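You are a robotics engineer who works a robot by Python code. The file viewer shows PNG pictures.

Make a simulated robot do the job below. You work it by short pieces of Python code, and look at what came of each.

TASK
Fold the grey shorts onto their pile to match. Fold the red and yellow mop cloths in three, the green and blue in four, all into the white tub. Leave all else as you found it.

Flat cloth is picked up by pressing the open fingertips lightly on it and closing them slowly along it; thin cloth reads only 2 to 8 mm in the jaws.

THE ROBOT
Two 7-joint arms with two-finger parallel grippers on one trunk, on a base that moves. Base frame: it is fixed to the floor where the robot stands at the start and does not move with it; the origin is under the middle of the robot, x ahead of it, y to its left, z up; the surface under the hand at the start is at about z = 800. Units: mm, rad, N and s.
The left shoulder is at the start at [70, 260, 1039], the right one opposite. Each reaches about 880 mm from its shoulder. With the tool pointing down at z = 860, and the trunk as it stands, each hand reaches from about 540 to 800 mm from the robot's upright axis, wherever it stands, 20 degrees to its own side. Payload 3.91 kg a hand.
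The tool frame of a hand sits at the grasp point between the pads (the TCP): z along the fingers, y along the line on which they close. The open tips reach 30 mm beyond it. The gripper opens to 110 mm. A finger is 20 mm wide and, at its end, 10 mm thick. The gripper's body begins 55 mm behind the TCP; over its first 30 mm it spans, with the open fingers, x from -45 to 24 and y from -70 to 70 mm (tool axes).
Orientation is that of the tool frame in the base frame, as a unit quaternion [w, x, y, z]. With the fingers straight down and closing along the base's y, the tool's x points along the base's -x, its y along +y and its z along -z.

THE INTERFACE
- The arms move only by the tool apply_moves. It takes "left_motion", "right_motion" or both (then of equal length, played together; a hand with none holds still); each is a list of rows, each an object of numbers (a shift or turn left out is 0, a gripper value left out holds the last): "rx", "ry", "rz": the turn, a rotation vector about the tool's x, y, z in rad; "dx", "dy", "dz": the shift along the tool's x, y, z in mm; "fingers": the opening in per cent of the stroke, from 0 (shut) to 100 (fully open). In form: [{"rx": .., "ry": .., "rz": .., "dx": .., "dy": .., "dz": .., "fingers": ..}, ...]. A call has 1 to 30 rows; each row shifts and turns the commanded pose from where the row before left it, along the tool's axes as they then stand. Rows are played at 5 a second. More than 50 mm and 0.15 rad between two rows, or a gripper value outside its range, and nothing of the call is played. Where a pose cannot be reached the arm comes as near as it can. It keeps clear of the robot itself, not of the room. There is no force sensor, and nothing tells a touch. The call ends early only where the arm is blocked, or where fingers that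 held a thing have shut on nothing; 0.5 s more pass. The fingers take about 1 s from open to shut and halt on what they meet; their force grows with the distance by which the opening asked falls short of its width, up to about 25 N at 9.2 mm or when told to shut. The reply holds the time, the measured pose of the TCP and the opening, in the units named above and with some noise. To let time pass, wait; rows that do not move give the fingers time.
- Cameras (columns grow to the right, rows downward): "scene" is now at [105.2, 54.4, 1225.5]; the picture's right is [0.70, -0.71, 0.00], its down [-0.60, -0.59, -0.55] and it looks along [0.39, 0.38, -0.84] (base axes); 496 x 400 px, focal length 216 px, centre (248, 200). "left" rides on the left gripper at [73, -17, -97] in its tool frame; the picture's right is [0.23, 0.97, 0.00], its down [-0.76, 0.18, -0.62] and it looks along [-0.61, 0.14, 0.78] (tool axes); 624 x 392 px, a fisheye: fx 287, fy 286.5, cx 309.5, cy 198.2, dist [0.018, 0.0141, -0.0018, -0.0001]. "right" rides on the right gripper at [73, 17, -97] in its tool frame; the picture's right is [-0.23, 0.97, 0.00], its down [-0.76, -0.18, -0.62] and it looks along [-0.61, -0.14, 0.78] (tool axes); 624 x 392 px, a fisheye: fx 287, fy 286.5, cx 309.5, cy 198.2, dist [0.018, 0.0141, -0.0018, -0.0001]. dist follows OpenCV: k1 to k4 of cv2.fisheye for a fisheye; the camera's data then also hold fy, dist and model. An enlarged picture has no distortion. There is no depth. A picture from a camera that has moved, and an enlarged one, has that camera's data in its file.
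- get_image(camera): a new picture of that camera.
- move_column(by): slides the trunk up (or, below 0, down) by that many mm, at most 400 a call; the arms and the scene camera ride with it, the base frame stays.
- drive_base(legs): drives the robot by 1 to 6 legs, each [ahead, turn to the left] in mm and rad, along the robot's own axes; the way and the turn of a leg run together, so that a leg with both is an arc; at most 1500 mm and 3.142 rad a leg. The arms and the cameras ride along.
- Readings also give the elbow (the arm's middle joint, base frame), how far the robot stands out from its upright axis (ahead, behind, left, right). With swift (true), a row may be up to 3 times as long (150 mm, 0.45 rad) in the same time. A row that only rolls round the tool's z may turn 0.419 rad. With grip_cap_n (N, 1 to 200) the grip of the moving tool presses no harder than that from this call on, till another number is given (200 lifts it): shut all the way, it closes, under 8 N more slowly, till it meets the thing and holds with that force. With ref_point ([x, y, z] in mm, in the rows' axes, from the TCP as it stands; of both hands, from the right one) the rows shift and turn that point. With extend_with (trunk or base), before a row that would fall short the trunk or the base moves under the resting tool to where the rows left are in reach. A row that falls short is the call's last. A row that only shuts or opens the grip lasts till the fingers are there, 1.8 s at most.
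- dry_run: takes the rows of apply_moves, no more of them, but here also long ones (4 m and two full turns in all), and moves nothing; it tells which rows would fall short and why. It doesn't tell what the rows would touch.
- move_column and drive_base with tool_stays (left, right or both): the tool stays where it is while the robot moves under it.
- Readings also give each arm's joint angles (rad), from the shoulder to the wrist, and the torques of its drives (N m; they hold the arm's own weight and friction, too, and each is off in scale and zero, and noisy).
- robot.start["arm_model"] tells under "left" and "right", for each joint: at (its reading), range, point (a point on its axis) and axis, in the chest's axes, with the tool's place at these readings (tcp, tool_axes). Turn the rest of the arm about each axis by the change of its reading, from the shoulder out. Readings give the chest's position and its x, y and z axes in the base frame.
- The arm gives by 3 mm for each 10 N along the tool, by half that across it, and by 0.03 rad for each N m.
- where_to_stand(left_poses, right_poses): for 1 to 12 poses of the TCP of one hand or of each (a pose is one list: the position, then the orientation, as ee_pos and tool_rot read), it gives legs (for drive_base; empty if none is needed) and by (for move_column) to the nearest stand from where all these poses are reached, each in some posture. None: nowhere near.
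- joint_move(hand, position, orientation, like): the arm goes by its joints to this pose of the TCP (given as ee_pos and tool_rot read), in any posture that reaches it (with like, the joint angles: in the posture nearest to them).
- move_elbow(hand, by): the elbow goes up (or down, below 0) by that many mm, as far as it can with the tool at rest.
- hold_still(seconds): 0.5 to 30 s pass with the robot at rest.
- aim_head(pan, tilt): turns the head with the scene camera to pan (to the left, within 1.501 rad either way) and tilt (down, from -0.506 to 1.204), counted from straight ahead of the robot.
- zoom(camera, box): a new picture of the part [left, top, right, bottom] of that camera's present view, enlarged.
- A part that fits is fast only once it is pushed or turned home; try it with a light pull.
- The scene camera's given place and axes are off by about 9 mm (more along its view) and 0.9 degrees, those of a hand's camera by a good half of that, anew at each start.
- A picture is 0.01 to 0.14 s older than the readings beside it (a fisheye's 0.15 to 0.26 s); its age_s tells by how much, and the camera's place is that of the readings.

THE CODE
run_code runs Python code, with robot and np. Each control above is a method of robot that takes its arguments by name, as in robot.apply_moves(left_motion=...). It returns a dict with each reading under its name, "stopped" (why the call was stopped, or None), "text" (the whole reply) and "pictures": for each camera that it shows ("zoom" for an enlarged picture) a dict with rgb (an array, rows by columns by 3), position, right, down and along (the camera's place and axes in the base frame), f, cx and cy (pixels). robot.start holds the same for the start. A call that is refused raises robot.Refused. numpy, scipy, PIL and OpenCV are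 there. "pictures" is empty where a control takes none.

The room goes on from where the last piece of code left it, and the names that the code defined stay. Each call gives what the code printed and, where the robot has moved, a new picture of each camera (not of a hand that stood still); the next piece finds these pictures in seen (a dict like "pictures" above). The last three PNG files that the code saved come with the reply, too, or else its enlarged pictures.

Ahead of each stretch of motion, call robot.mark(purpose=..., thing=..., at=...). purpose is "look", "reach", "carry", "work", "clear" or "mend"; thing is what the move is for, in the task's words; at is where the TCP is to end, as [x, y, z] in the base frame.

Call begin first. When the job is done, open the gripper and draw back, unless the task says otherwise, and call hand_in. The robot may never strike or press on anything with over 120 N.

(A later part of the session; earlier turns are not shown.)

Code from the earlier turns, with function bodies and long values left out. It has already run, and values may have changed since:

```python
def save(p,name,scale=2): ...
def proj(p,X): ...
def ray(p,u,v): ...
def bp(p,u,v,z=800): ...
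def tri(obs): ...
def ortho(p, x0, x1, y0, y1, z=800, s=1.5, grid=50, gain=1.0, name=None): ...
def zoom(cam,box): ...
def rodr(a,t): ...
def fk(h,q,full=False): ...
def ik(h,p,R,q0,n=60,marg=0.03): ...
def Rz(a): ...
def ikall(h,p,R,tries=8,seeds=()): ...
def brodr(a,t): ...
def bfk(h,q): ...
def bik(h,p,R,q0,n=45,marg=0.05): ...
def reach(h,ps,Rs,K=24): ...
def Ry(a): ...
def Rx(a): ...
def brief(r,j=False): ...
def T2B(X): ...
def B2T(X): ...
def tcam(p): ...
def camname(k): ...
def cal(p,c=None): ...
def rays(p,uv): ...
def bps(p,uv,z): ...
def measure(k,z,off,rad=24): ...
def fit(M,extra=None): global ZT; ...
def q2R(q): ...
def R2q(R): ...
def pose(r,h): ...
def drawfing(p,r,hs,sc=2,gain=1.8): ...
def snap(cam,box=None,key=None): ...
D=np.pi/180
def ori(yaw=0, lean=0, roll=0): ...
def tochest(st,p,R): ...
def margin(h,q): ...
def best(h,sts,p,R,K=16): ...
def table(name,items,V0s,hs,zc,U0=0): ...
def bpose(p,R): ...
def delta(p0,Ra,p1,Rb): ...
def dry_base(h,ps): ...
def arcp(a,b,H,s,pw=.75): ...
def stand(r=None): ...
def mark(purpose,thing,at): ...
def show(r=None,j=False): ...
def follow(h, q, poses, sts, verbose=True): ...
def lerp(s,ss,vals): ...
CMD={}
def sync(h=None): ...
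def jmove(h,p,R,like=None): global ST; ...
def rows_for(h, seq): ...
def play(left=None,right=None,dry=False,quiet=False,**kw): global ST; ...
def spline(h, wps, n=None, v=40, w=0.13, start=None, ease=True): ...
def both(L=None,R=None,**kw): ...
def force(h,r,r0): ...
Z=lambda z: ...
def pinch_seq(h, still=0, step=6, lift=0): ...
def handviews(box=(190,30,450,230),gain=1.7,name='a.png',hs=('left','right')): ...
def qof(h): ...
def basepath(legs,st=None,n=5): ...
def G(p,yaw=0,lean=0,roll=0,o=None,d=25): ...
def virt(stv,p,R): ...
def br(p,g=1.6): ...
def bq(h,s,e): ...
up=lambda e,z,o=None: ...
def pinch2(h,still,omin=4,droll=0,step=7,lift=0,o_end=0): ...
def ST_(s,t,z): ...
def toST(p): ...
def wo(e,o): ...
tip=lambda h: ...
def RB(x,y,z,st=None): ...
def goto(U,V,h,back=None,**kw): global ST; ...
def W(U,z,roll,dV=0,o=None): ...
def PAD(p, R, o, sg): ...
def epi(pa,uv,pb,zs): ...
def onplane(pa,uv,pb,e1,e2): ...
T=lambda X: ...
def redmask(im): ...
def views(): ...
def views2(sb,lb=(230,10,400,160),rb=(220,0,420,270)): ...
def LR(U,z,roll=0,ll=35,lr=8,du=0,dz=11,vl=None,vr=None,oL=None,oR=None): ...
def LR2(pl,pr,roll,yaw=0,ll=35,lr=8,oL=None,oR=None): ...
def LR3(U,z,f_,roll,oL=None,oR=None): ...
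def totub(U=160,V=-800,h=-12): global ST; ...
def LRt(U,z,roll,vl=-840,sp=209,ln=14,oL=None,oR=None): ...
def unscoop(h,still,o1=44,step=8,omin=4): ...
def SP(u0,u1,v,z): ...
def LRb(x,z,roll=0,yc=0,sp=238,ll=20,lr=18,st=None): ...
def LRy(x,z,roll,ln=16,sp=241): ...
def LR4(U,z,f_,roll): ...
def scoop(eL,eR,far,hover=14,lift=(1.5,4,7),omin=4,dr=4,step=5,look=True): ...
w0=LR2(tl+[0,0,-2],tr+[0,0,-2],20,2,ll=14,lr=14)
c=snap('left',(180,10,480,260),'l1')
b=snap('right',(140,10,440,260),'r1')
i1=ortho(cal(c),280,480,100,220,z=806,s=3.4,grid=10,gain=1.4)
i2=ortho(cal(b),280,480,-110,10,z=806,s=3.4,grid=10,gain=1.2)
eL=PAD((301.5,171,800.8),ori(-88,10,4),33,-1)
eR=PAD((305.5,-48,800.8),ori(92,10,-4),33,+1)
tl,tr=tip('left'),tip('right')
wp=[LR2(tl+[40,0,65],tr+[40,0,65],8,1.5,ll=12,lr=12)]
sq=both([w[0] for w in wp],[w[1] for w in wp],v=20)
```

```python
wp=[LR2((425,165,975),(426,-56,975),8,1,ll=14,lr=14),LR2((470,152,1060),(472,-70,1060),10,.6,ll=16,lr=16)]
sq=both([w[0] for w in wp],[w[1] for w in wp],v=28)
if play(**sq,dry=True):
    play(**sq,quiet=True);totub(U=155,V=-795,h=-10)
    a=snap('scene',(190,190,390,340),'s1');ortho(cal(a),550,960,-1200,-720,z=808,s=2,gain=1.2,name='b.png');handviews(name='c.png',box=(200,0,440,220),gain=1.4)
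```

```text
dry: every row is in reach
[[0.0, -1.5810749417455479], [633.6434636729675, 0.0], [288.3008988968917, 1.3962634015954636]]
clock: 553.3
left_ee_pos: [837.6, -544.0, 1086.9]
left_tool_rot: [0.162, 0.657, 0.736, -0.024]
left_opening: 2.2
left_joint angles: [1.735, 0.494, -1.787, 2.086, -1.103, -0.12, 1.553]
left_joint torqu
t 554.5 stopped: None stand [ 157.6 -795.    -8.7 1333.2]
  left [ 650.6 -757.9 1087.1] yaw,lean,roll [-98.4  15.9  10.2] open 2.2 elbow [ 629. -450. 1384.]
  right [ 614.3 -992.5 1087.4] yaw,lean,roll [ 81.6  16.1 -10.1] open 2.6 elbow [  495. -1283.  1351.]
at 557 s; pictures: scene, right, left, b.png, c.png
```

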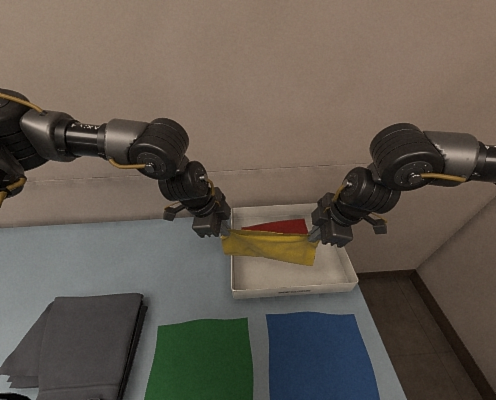

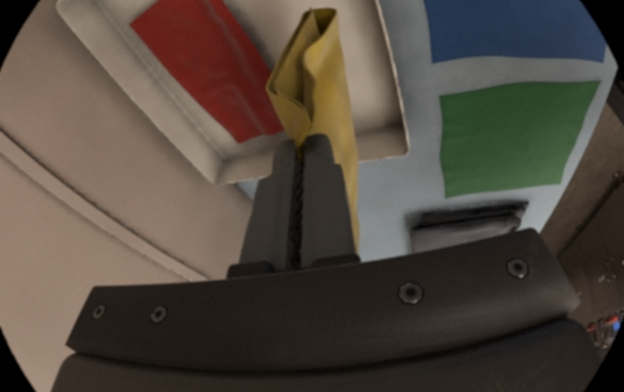

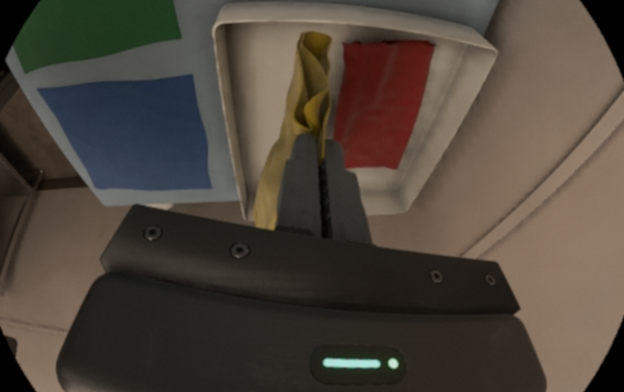

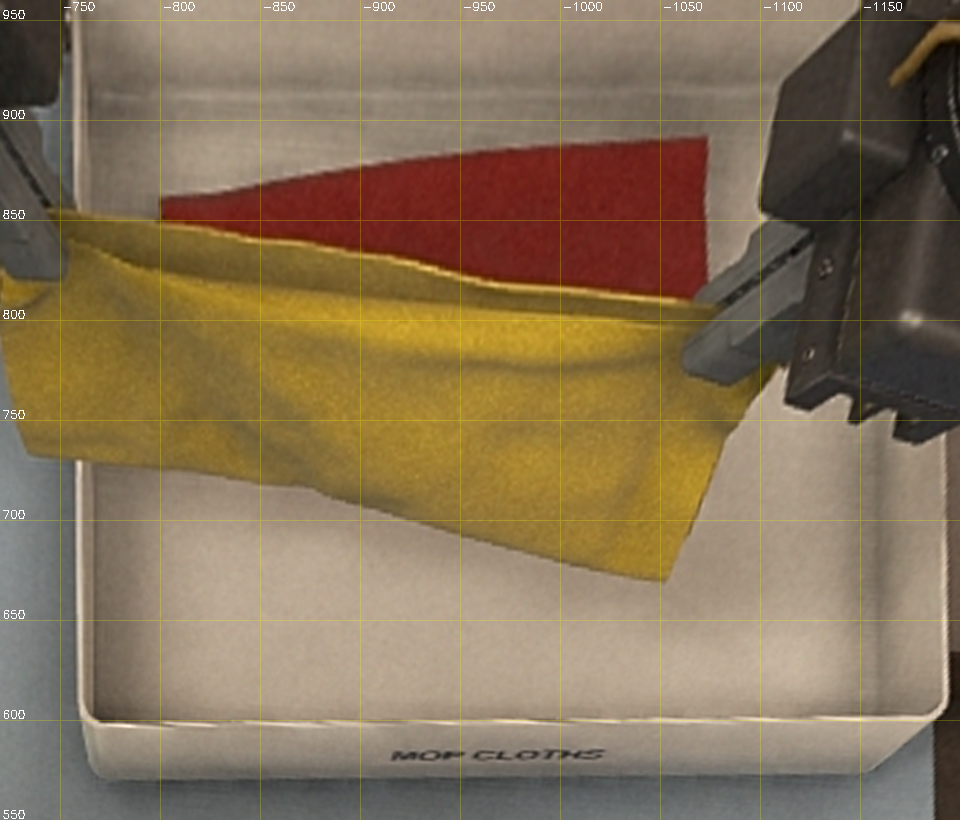

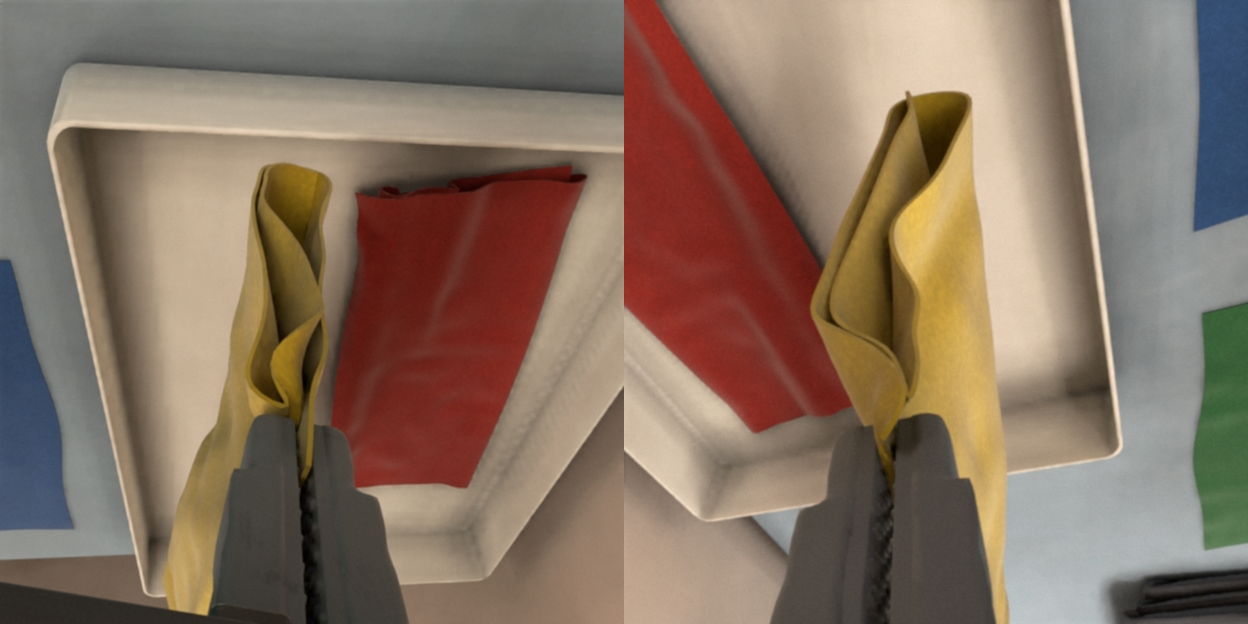

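```python
def LRt(U,z,roll,vl=-829,sp=222,ln=14,sk=12): return LR2((U-sk/2,vl,z),(U+sk/2,vl-sp,z),roll,3*sk/12,ll=ln,lr=ln)
wp=[LRt(790,1045,20,vl=-815,sk=0),LRt(878,1000,27),LRt(888,962,27),LRt(850,925,24),LRt(800,868,20),LRt(757,826,16,ln=11)]
sq=both([w[0] for w in wp],[w[1] for w in wp],v=19);print(len(sq['left']))
i=int(np.argmin([abs((x[0]+30*x[1][:,2])[2]-985) for x in sq['left']]));print(i)
if play(**sq,dry=True):
    mark('carry','yellow mop cloth',wp[-1][0][0]);play(**sq)
    a=snap('scene',(215,185,365,305),'s1');ortho(cal(a),680,950,-1150,-750,z=818,s=2.4,gain=1.2,name='b.png');handviews(name='c.png',box=(170,10,470,260),gain=1.3)
```

```text
30
15
dry: every row is in reach
t 568.8 stopped: None stand [ 157.6 -794.8   -8.7 1333.6]
  left [ 742.8 -823.5  854.9] yaw,lean,roll [-87.1  11.2  16.3] open 2.2 elbow [ 628. -574. 1222.]
  right [  754.9 -1057.2   853.9] yaw,lean,roll [ 92.8  10.9 -16.1] open 2.6 elbow [  509. -1223.  1212.]
at 569 s; pictures: scene, right, left, b.png, c.png
```

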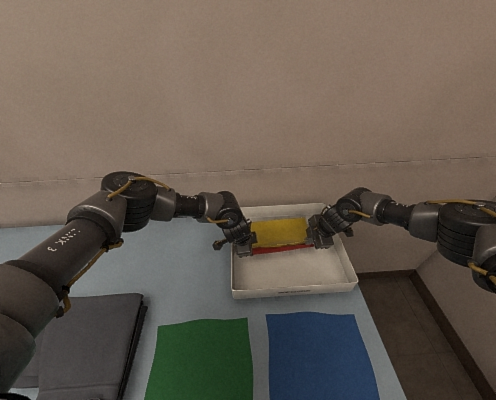

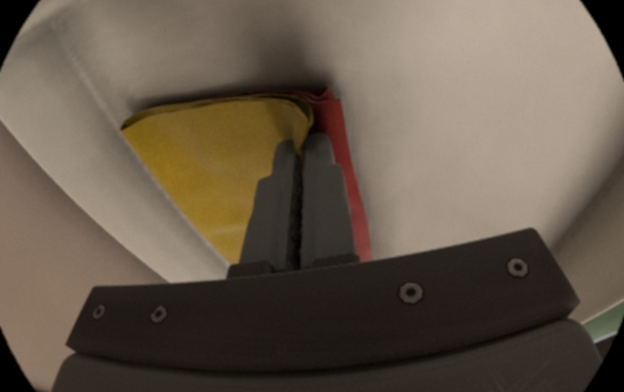

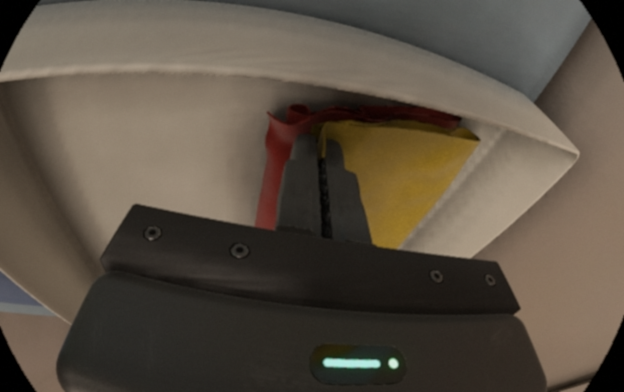

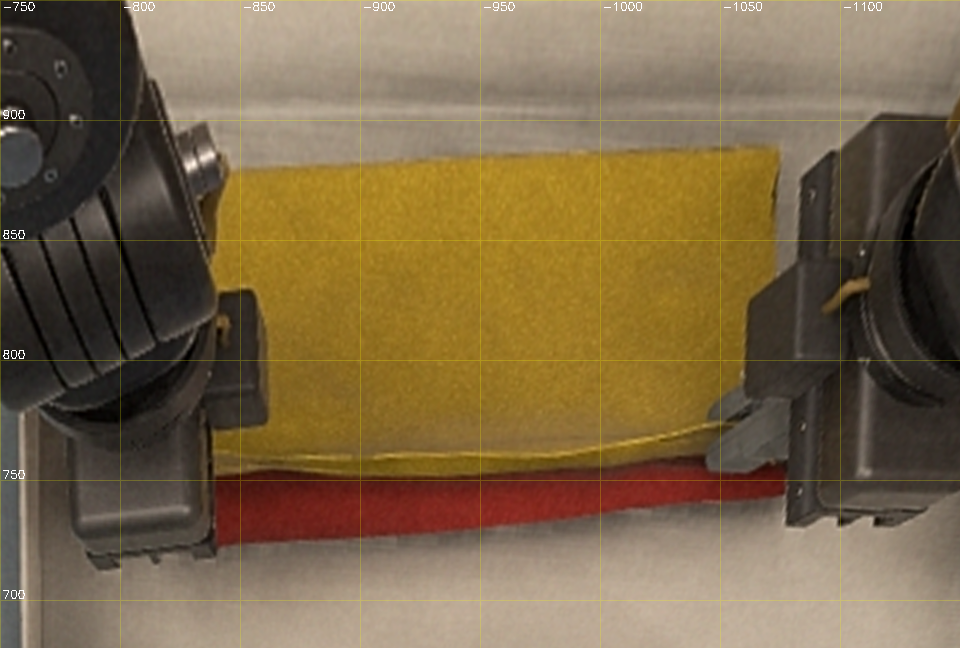

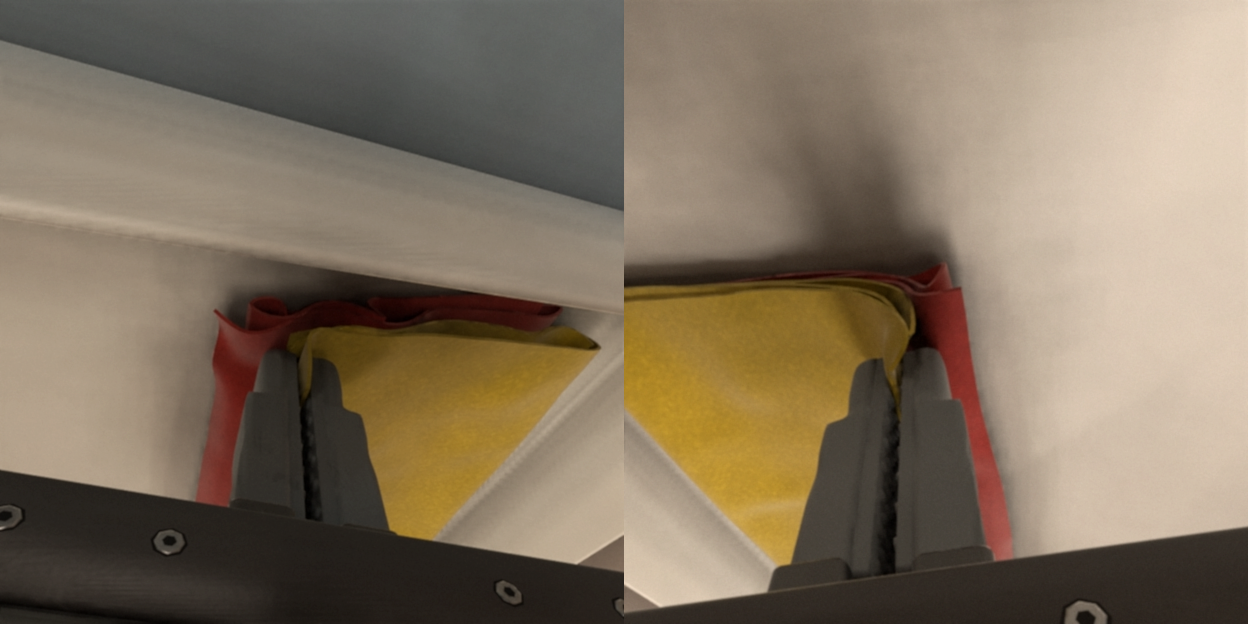

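```python
tl,tr=tip('left'),tip('right')
w0=LR2(tl+[-3,0,-1],tr+[-3,0,-1],18,3,ll=11,lr=11)
sq={h:[(e[0],e[1],o) for o in(9,18,18)] for h,e in zip(('left','right'),w0)}
mark('clear','yellow mop cloth',w0[0][0]+Z(100));play(**sq,quiet=True)
wp=[LR2(tl+[-18,0,4],tr+[-18,0,4],18,3,ll=11,lr=11,oL=28,oR=28),LR2(tl+[-40,10,70],tr+[-40,5,70],10,2,ll=11,lr=11,oL=30,oR=30),LR2((690,-790,935),(690,-1030,935),4,0,ll=11,lr=11,oL=30,oR=30)]
sq=both([w[0] for w in wp],[w[1] for w in wp],v=18);play(**sq)
a=snap('scene',(215,185,365,305),'s1');ortho(cal(a),680,950,-1150,-750,z=818,s=2.4,gain=1.2,name='b.png')
c=snap('left',(290,0,540,200),'l1');b=snap('right',(90,0,340,200),'r1');save(np.concatenate([br(c,1.3),br(b,1.2)],1),'c.png',1)
```

```text
t 572.2 stopped: None stand [ 157.6 -795.    -8.7 1332.9]
  left [ 688.2 -784.4  964.5] yaw,lean,roll [-89.7  11.    4.1] open 31.2 elbow [ 643. -513. 1298.]
  right [  687.8 -1036.1   964.3] yaw,lean,roll [89.9 11.  -4.2] open 28.8 elbow [  512. -1253.  1283.]
at 572 s; pictures: scene, right, left, b.png, c.png
```

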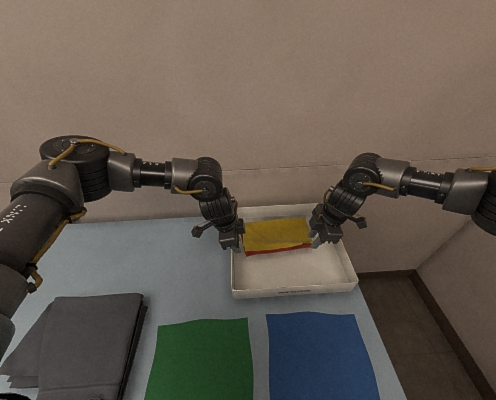

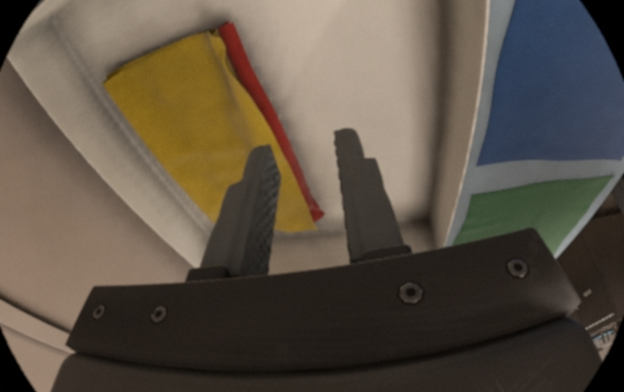

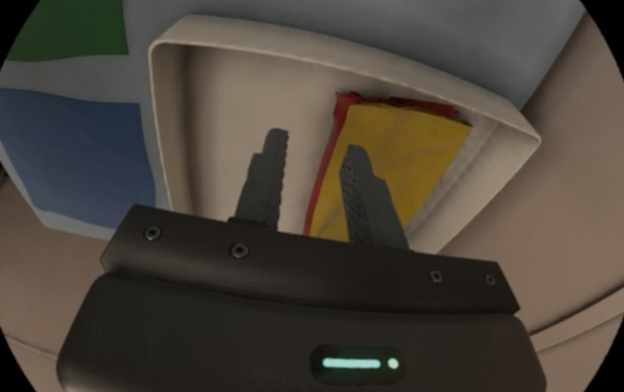

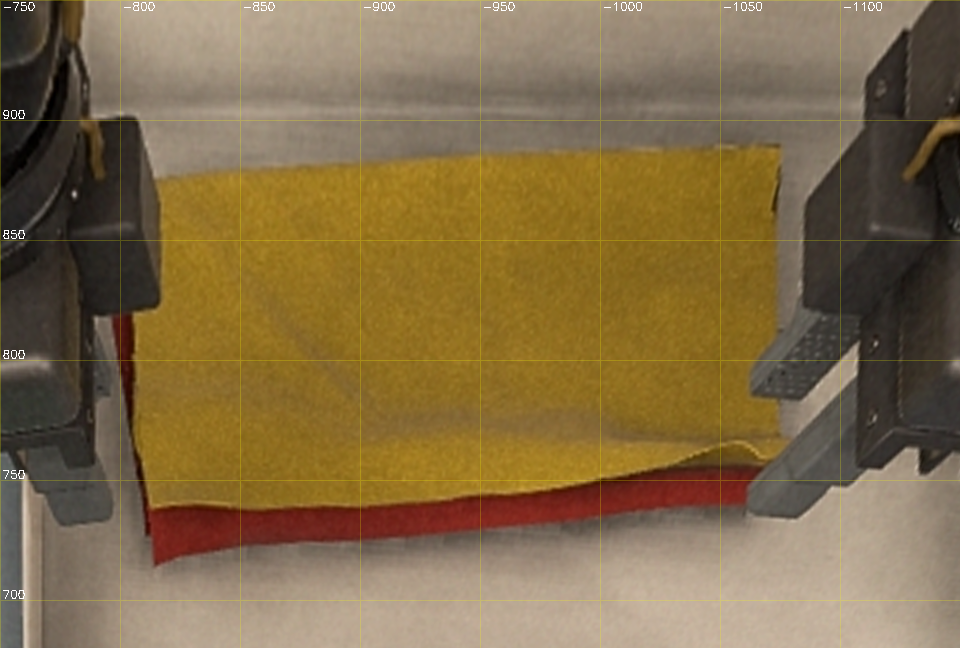

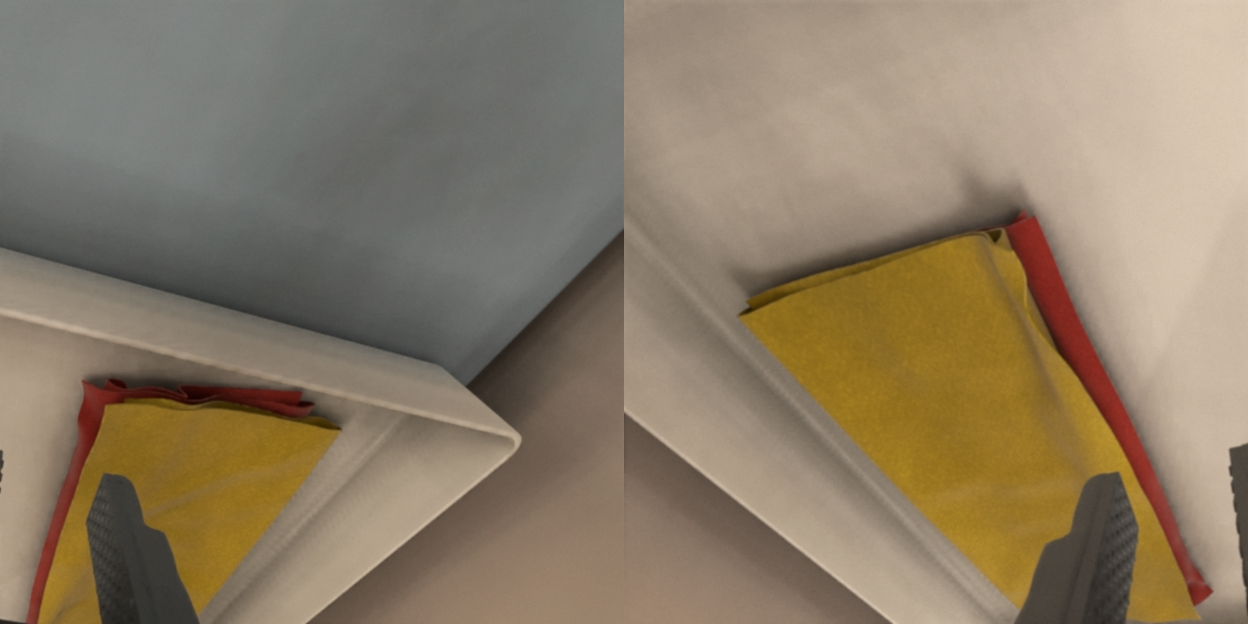

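```python
b=snap('right',(180,0,300,120),'r1');save(br(b,1.3),'a.png',1.4)
a=snap('scene',(275,215,325,255),'s1');save(br(a,1.2),'b.png',2)
```

```text
at 572 s; pictures: a.png, b.png
```

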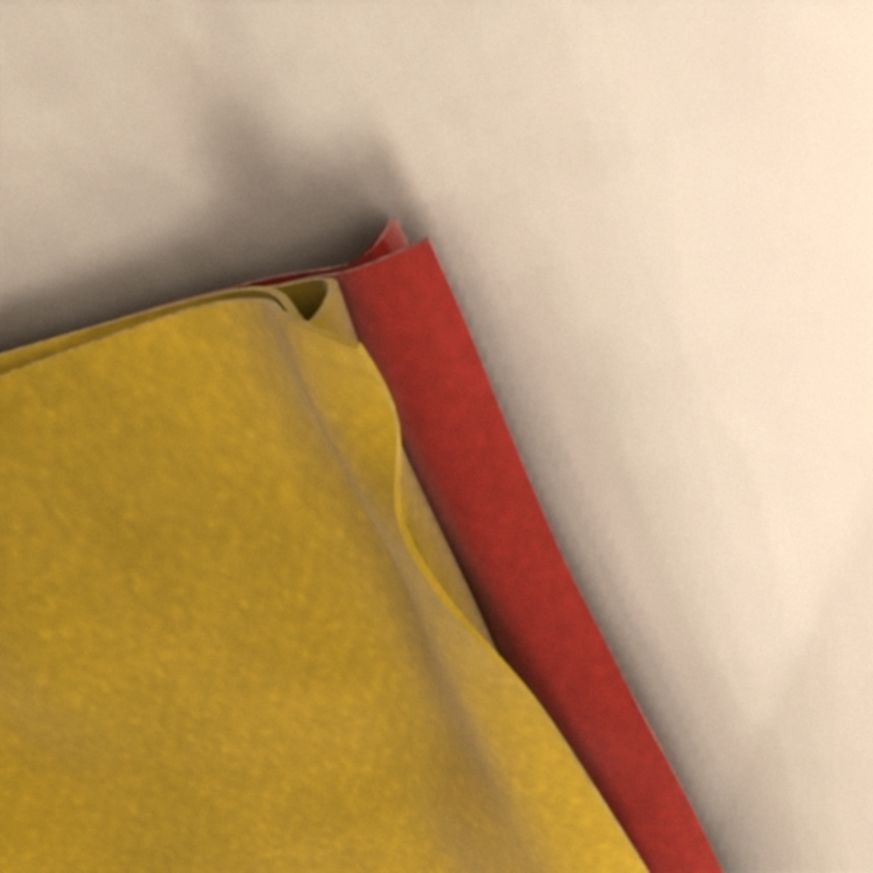

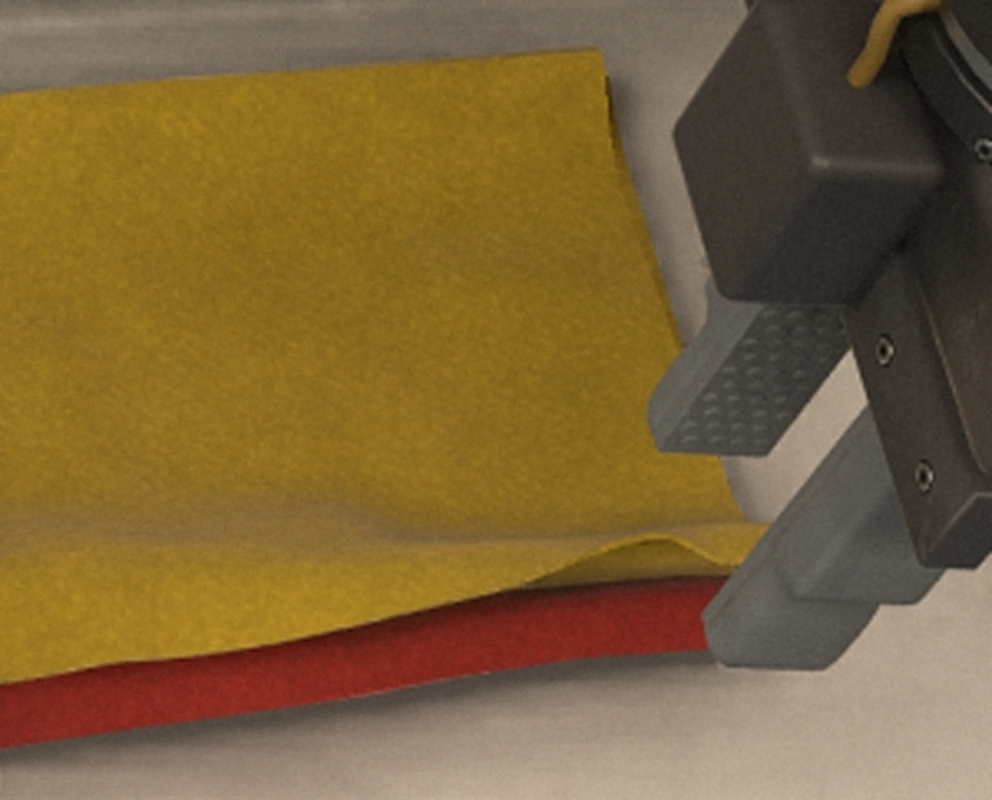

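```python
Rs=ori(92,6,0)
def SPr(u0,u1,v,z): return (np.array([(u0+u1)/2,v,z])-30*Rs[:,2],Rs,float(u1-u0))
e0=SPr(795,815,-1052,818)
sr=spline('right',[up(e0,35),e0],v=24)+[SPr(795-40*f_,815,-1052,818-5*f_**2) for f_ in(.15,.35,.55,.75,.9,1,1)]
if play(right=sr,dry=True):
    mark('mend','yellow mop cloth',sr[-1][0]);play(right=sr);print(CMD['right'][0])
    e1=sr[-1];play(right=spline('right',[up(e1,20),G((700,-1030,935),90,11,-4,o=30,d=30)],v=24))
    b=snap('right',(100,0,340,200),'r1');save(br(b,1.3),'a.png',1.4)
    a=snap('scene',(215,185,365,305),'s1');ortho(cal(a),680,950,-1150,-750,z=818,s=2.4,gain=1.2,name='b.png')
```

```text
dry: right hand would fall short: row 8, 9 (row 8: joint 3 at its end (1 is at the shoulder); short by 9.0 mm and 0.0 rad; another posture of the arm reaches the last pose; with extend_with the robot looks for a place from which the rows are in reach)
at 572 s; pictures: scene
```

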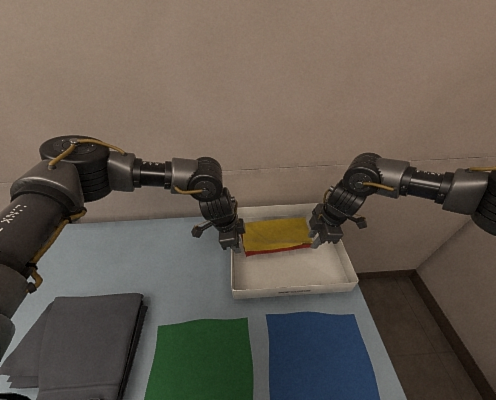

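```python
Rs=ori(92,8,-14);F_=lambda u,z:PAD((u,-1052,z),Rs,30,+1)
sr=spline('right',[F_(790,860),F_(797,821)],v=24)+[F_(u,z) for u,z in[(790,820),(781,819),(772,818),(764,816),(760,813),(760,813)]]
if play(right=sr,dry=True):
    mark('mend','yellow mop cloth',sr[-1][0]);play(right=sr);print(CMD['right'][0])
    e1=sr[-1];play(right=spline('right',[(e1[0]+[-4,0,20],e1[1],30),G((700,-1030,935),90,11,-4,o=30,d=30)],v=24))
    b=snap('right',(100,0,340,200),'r1');save(br(b,1.3),'a.png',1.4)
    a=snap('scene',(215,185,365,305),'s1');ortho(cal(a),680,950,-1150,-750,z=818,s=2.4,gain=1.2,name='b.png')
```

```text
dry: every row is in reach
t 575.6 stopped: None stand [ 157.4 -794.8   -8.7 1333. ]
  left [ 688.2 -784.2  964.5] yaw,lean,roll [-89.7  11.    4.1] open 31.2 elbow [ 643. -513. 1298.]
  right [  767.1 -1055.9   846.3] yaw,lean,roll [ 91.9   8.1 -14.1] open 28.6 elbow [  520. -1194.  1208.]
[  767.50863415 -1055.91553071   845.45441468]
t 577.8 stopped: None stand [ 157.6 -795.1   -8.7 1333.3]
  left [ 688.3 -784.4  964.4] yaw,lean,roll [-89.7  10.9   4. ] open 31.2 elbow [ 643. -513. 1298.]
  right [  697.4 -1036.4   964.8] yaw,lean,roll [89.9 10.7 -4. ] open 28.8 elbow [  516. -1245.  1281.]
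at 578 s; pictures: scene, right, a.png, b.png
```

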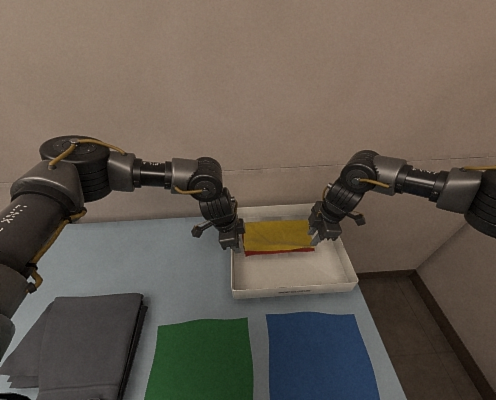

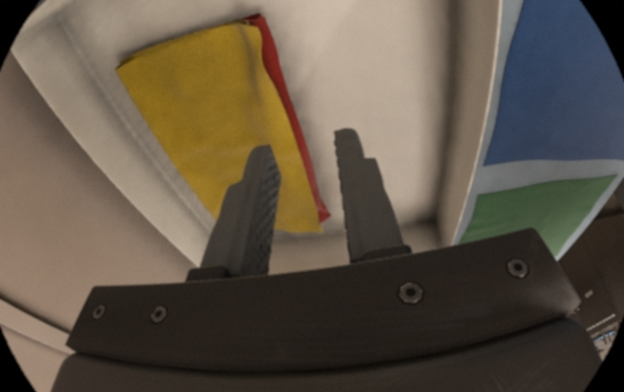

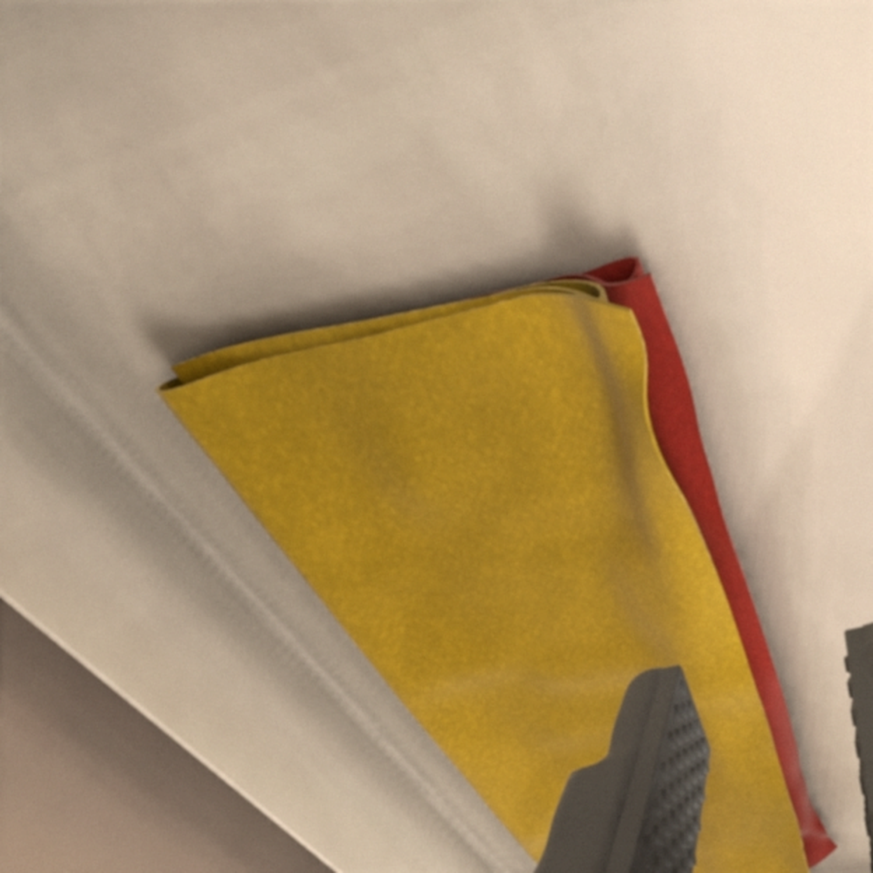

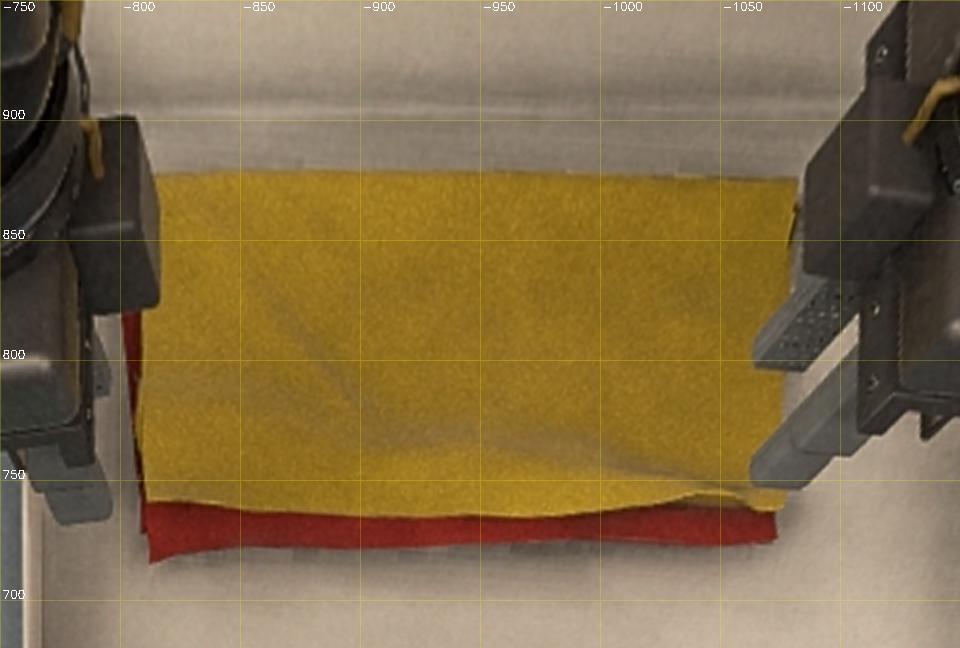

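```python
def LRs(U,z,roll=22): return LR2((U,-845,z),(U,-1045,z),roll,0,ll=8,lr=8,oL=2,oR=2)
wp=[LRs(815,880,18),LRs(842,835),LRs(842,816)]
sq=both([w[0] for w in wp],[w[1] for w in wp],v=24)
for u,z in[(842,815.5),(847,815.5),(855,815.5),(863,815.5),(870,815.5),(873,815.5),(873,816)]:
    e=LRs(u,z);sq['left'].append(e[0]);sq['right'].append(e[1])
if play(**sq,dry=True):
    mark('work','yellow mop cloth',sq['left'][-1][0]);play(**sq);print(CMD['left'][0],CMD['right'][0])
    wp=[LRs(866,840),LR2((745,-760,925),(712,-995,925),2,-8,ll=11,lr=11,oL=30,oR=30)]
    sq=both([w[0] for w in wp],[w[1] for w in wp],v=26);mark('clear','yellow mop cloth',wp[-1][0][0]);play(**sq)
    c=snap('left',(260,0,510,200),'l1');b=snap('right',(90,0,340,200),'r1');save(np.concatenate([br(c,1.3),br(b,1.2)],1),'c.png',1)
    a=snap('scene',(215,185,365,305),'s1');ortho(cal(a),680,950,-1150,-750,z=814,s=2.4,gain=1.2,name='b.png')
```

```text
dry: every row is in reach
t 582.1 stopped: None stand [ 157.4 -794.9   -8.7 1332.6]
  left [ 861.7 -841.1  843.7] yaw,lean,roll [-90.    7.9  21.9] open 0.0 elbow [ 595. -680. 1196.]
  right [  861.6 -1049.4   843.6] yaw,lean,roll [ 89.9   8.  -21.9] open 0.0 elbow [  535. -1066.  1179.]
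[ 861.87117157 -840.82480697  843.54481695] [  861.87117157 -1049.17519303   843.54481695]
t 584.8 stopped: None stand [ 157.8 -795.2   -8.7 1332.9]
  left [ 745.1 -754.   954.2] yaw,lean,roll [-98.  11.   2.] open 28.8 elbow [ 641. -507. 1299.]
  right [  710.3 -1001.2   954.5] yaw,lean,roll [82.  11.1 -1.9] open 29.0 elbow [  532. -1210.  1273.]
at 585 s; pictures: scene, right, left, c.png, b.png
```

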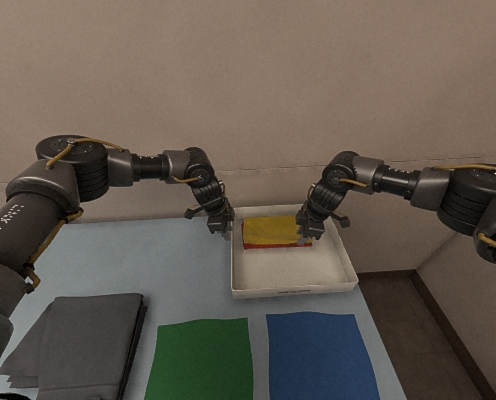

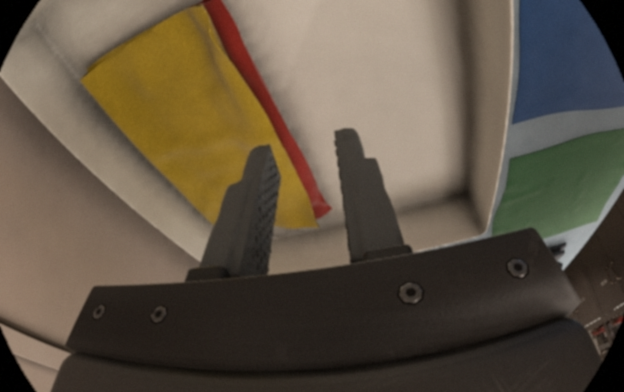

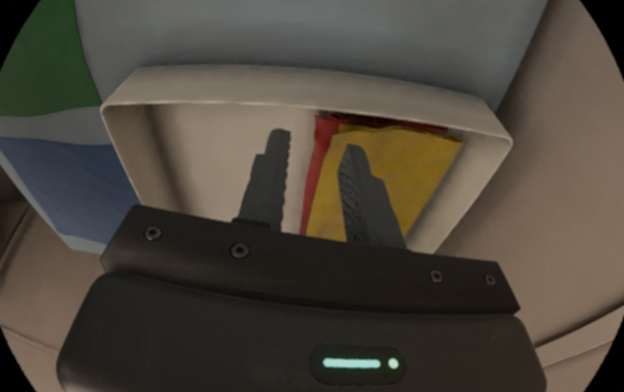

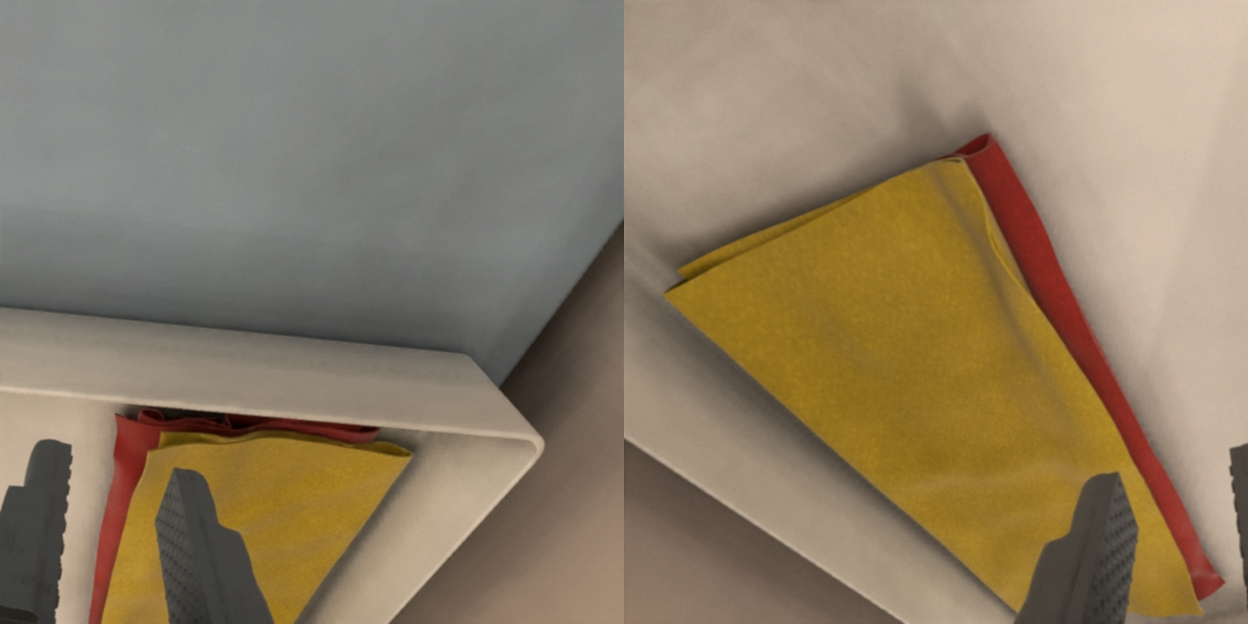

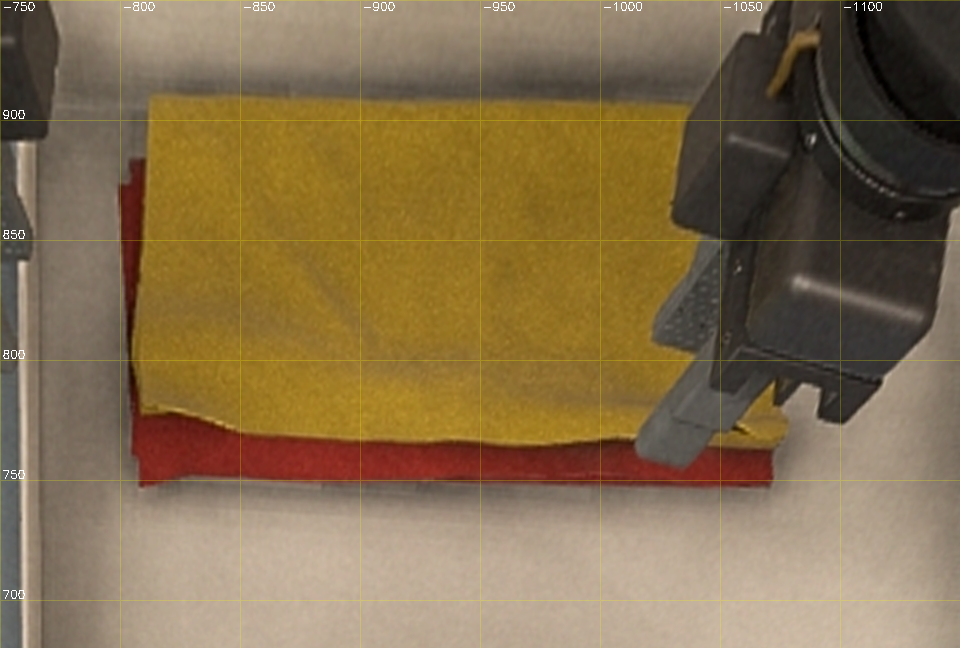

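```python
keys=[('left',G((513,-549,802),-90,10,-5,d=30)),('right',G((519,-795,802),90,10,5,d=30)),
('left',G((237,-552,815),-90,12,18,d=30)),('right',G((243,-802,815),90,12,-18,d=30)),
('left',G((362,-805,802),-180,14,-4,d=30)),('right',G((252,-808,802),0,14,4,d=30))]
sts=[(U,V,h,z) for U in(-110,-80) for V in(-700,-740,-780) for h in(-5,-12,-20) for z in(1333,1400)]
M=np.array([best(h,sts,e[0],e[1],K=24)[0] for h,e in keys]).T
for i in np.argsort(-M.min(1))[:14]:print(sts[i],M[i].round(2))
```

```text
(-110, -700, -5, 1333) [ 0.37 -1.    0.32  0.36 -1.    0.37]
(-110, -700, -5, 1400) [ 0.21 -1.    0.53  0.67 -1.    0.46]
(-110, -700, -12, 1333) [ 0.56 -1.    0.26  0.47 -1.    0.3 ]
(-110, -700, -12, 1400) [ 0.34 -1.    0.47  0.55 -1.    0.41]
(-110, -700, -20, 1333) [ 0.33 -1.    0.2   0.2   0.21  0.2 ]
(-110, -700, -20, 1400) [ 0.48 -1.    0.42  0.44  0.08  0.31]
(-110, -740, -5, 1333) [ 0.28 -1.    0.3   0.33 -1.    0.36]
(-110, -740, -5, 1400) [ 0.21 -1.    0.52  0.55 -1.    0.4 ]
(-110, -740, -12, 1333) [ 0.29 -1.    0.25  0.33  0.06  0.27]
(-110, -740, -12, 1400) [ 0.38 -1.    0.47  0.46  0.02  0.34]
(-110, -740, -20, 1333) [ 0.21 -1.    0.19  0.29  0.18  0.16]
(-110, -740, -20, 1400) [ 0.38 -1.    0.42  0.35  0.25  0.23]
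(-110, -780, -5, 1333) [ 0.38 -1.    0.3   0.32  0.03  0.3 ]
(-110, -780, -5, 1400) [ 0.28 -1.    0.53  0.46 -1.    0.33]
at 585 s; pictures: none, as the robot has not moved
```

```python
keys[1]=('right',G((519,-795,802),90,10,4,d=30));keys[4]=('left',G((362,-805,802),-180,8,-4,d=30));keys[5]=('right',G((252,-808,802),0,20,4,d=30))
sts=[(U,V,h,z) for U in(-80,-55,-30) for V in(-720,-760,-800) for h in(-6,-12,-18) for z in(1333,1380)]
M=np.array([best(h,sts,e[0],e[1],K=30)[0] for h,e in keys]).T
for i in np.argsort(-M.min(1))[:16]:print(sts[i],M[i].round(2))
for h,e in keys:print(bq(h,(-55,-760,-12,1333),e))
```

```text
(-30, -760, -6, 1333) [0.25 0.02 0.17 0.41 0.11 0.39]
(-30, -720, -6, 1333) [0.28 0.14 0.18 0.35 0.02 0.42]
(-80, -720, -6, 1333) [ 0.19 -1.    0.25  0.36 -1.    0.46]
(-80, -720, -6, 1380) [ 0.38 -1.    0.4   0.6  -1.    0.54]
(-80, -720, -18, 1333) [ 0.25 -1.    0.17  0.36  0.21  0.36]
(-80, -720, -18, 1380) [ 0.36 -1.    0.33  0.45  0.14  0.4 ]
(-80, -720, -12, 1333) [ 0.29 -1.    0.2   0.29  0.12  0.44]
(-80, -720, -12, 1380) [ 0.58 -1.    0.36  0.53  0.08  0.47]
(-80, -760, -12, 1333) [ 0.37 -1.    0.2   0.29  0.16  0.37]
(-80, -760, -12, 1380) [ 0.4  -1.    0.37  0.43  0.19  0.39]
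(-80, -760, -18, 1333) [ 0.26 -1.    0.17  0.22  0.23  0.3 ]
(-80, -760, -18, 1380) [ 0.54 -1.    0.33  0.35  0.28  0.32]
(-80, -800, -6, 1333) [ 0.22 -1.    0.25  0.34  0.2   0.37]
(-80, -800, -6, 1380) [ 0.37 -1.    0.41  0.4   0.16  0.37]
(-80, -760, -6, 1333) [ 0.3  -1.    0.24  0.38  0.1   0.43]
(-80, -760, -6, 1380) [ 0.46 -1.    0.4   0.5   0.06  0.46]
(0.42, [1.14, 0.71, -1.68, 1.31, -1.05, -0.02, 0.77])
(-1.0, [0.94, -0.18, -0.42, 0.39, -1.21, -1.15, -0.05])
(0.17, [-0.05, 1.05, -1.13, 2.34, -0.03, -1.11, 0.02])
(0.37, [0.03, 0.17, -1.14, 2.01, 0.46, -1.51, -1.12])
(0.22, [1.22, 0.02, -1.93, 1.37, -1.22, -0.13, 0.01])
(0.42, [0.26, 0.22, -1.37, 1.94, 0.2, -1.58, 1.0])
at 585 s; pictures: none, as the robot has not moved
```

```python
mark('reach','green mop cloth',(515,-672,832))
ST=robot.move_column(by=47);ST=robot.drive_base(legs=[[-140.,float(-7.3*D)]]);print(ST['stopped']);ST=robot.hold_still(seconds=.5);sync();show()
wp=[LR2((500,-551,850),(505,-794,850),-3,0,ll=10,lr=10,oL=30,oR=30)]
sq=both([w[0] for w in wp],[w[1] for w in wp],v=30)
a=snap('scene',(60,230,330,400),'s1');ortho(cal(a),200,560,-860,-480,z=802,s=2.4,gain=1.4,name='b.png')
if play(**sq,dry=True):
    play(**sq)
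    c=snap('left',(200,20,440,220),'l1');b=snap('right',(180,20,420,220),'r1')
    i1=ortho(cal(c),450,560,-610,-500,z=802,s=5,grid=10,gain=1.8);i2=ortho(cal(b),450,560,-850,-740,z=802,s=5,grid=10,gain=1.5);save(np.concatenate([i1,i2],1),'a.png',1)
```

```text
None
t 588.4 stopped: None stand [  23.1 -765.7  -16.2 1380. ]
  left [ 610.5 -801.8 1001.1] yaw,lean,roll [-105.6   11.1    1.9] open 28.8 elbow [ 540. -544. 1348.]
  right [  543.8 -1041.5  1001.4] yaw,lean,roll [74.5 11.1 -2. ] open 29.0 elbow [  340. -1225.  1323.]
dry: every row is in reach
t 591.6 stopped: None stand [  22.4 -765.4  -16.2 1379. ]
  left [ 500.8 -545.7  879.5] yaw,lean,roll [-90.1  10.1  -2.9] open 28.8 elbow [ 463. -322. 1287.]
  right [ 506.1 -798.9  879.6] yaw,lean,roll [89.8  9.8  3. ] open 29.0 elbow [ 366. -995. 1236.]
at 592 s; pictures: scene, right, left, b.png, a.png
```

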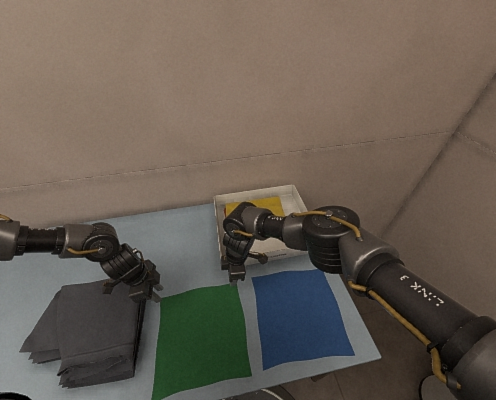

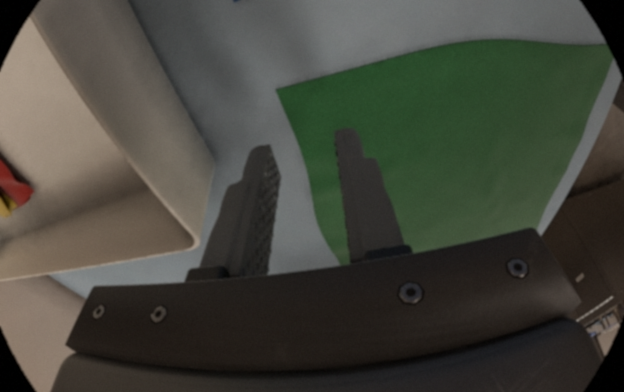

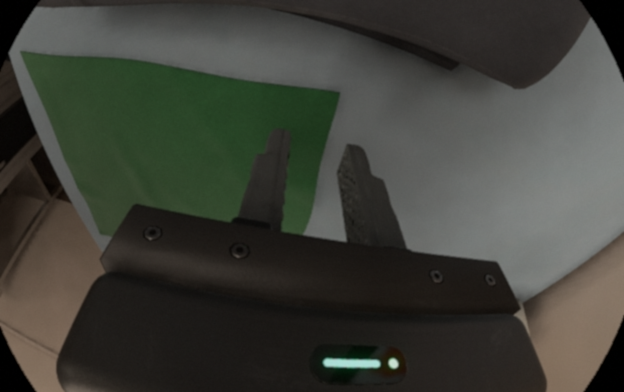

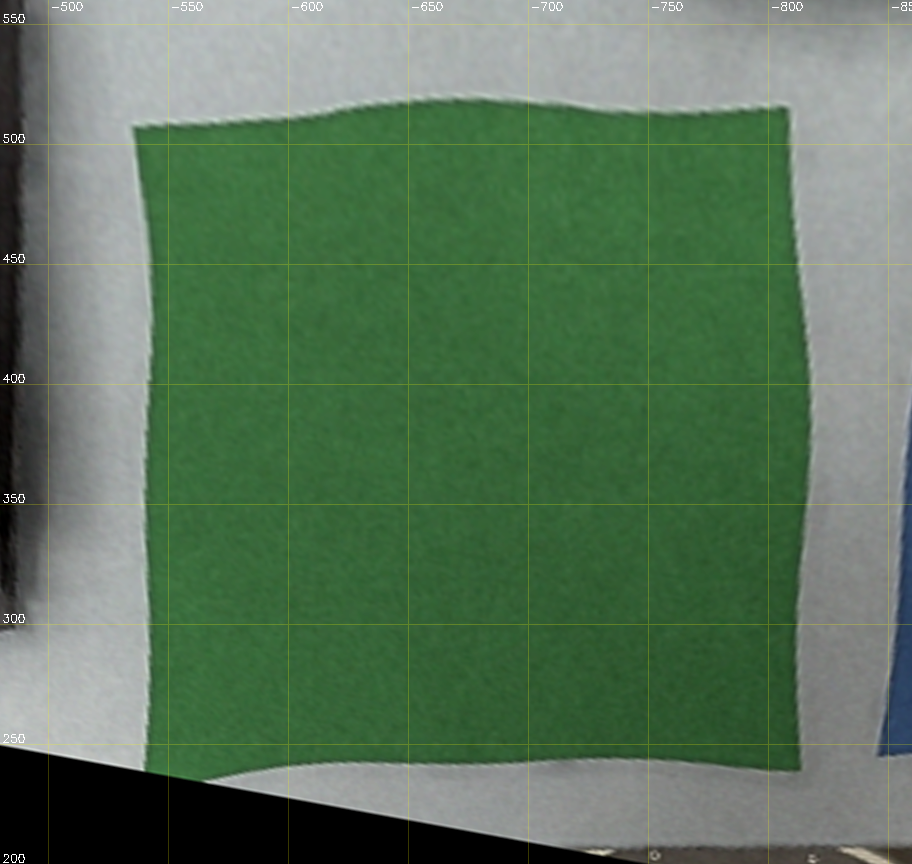

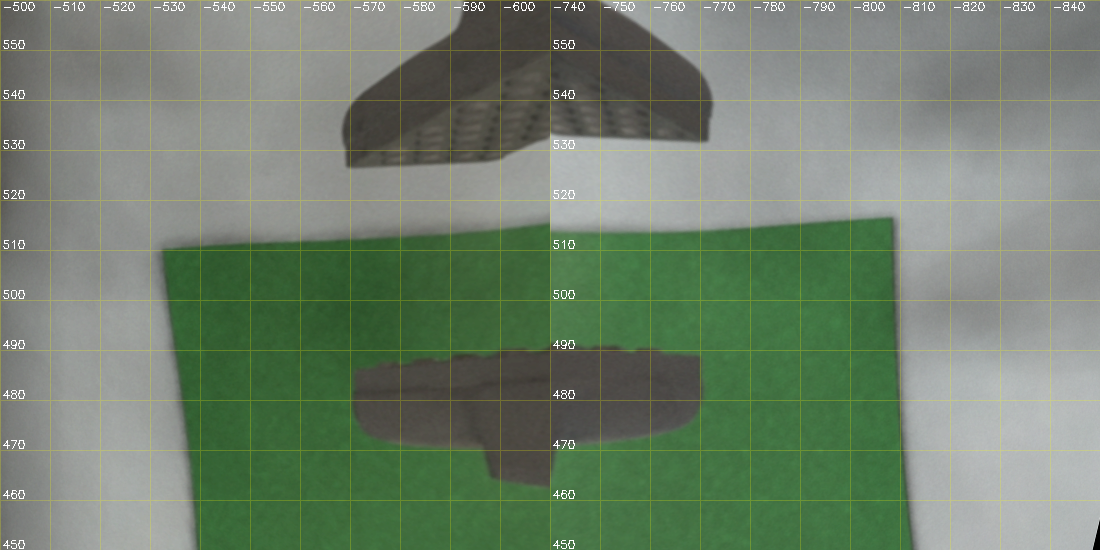

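```python
eL=PAD((517,-548,800.3),ori(-88,10,-4),30,+1);eR=PAD((522,-794,800.3),ori(93,10,4),30,-1)
mark('reach','green mop cloth',eL[0]);scoop(eL,eR,True)
```

```text
dry: right hand would fall short: row 4, 5, 6 (row 4: the arm would meet the robot's body; short by 4.0 mm and 0.0 rad; the last pose is in reach with the trunk moved by -50.0 mm; with extend_with the robot looks for a place from which the rows are in reach)
at 592 s; pictures: scene
```

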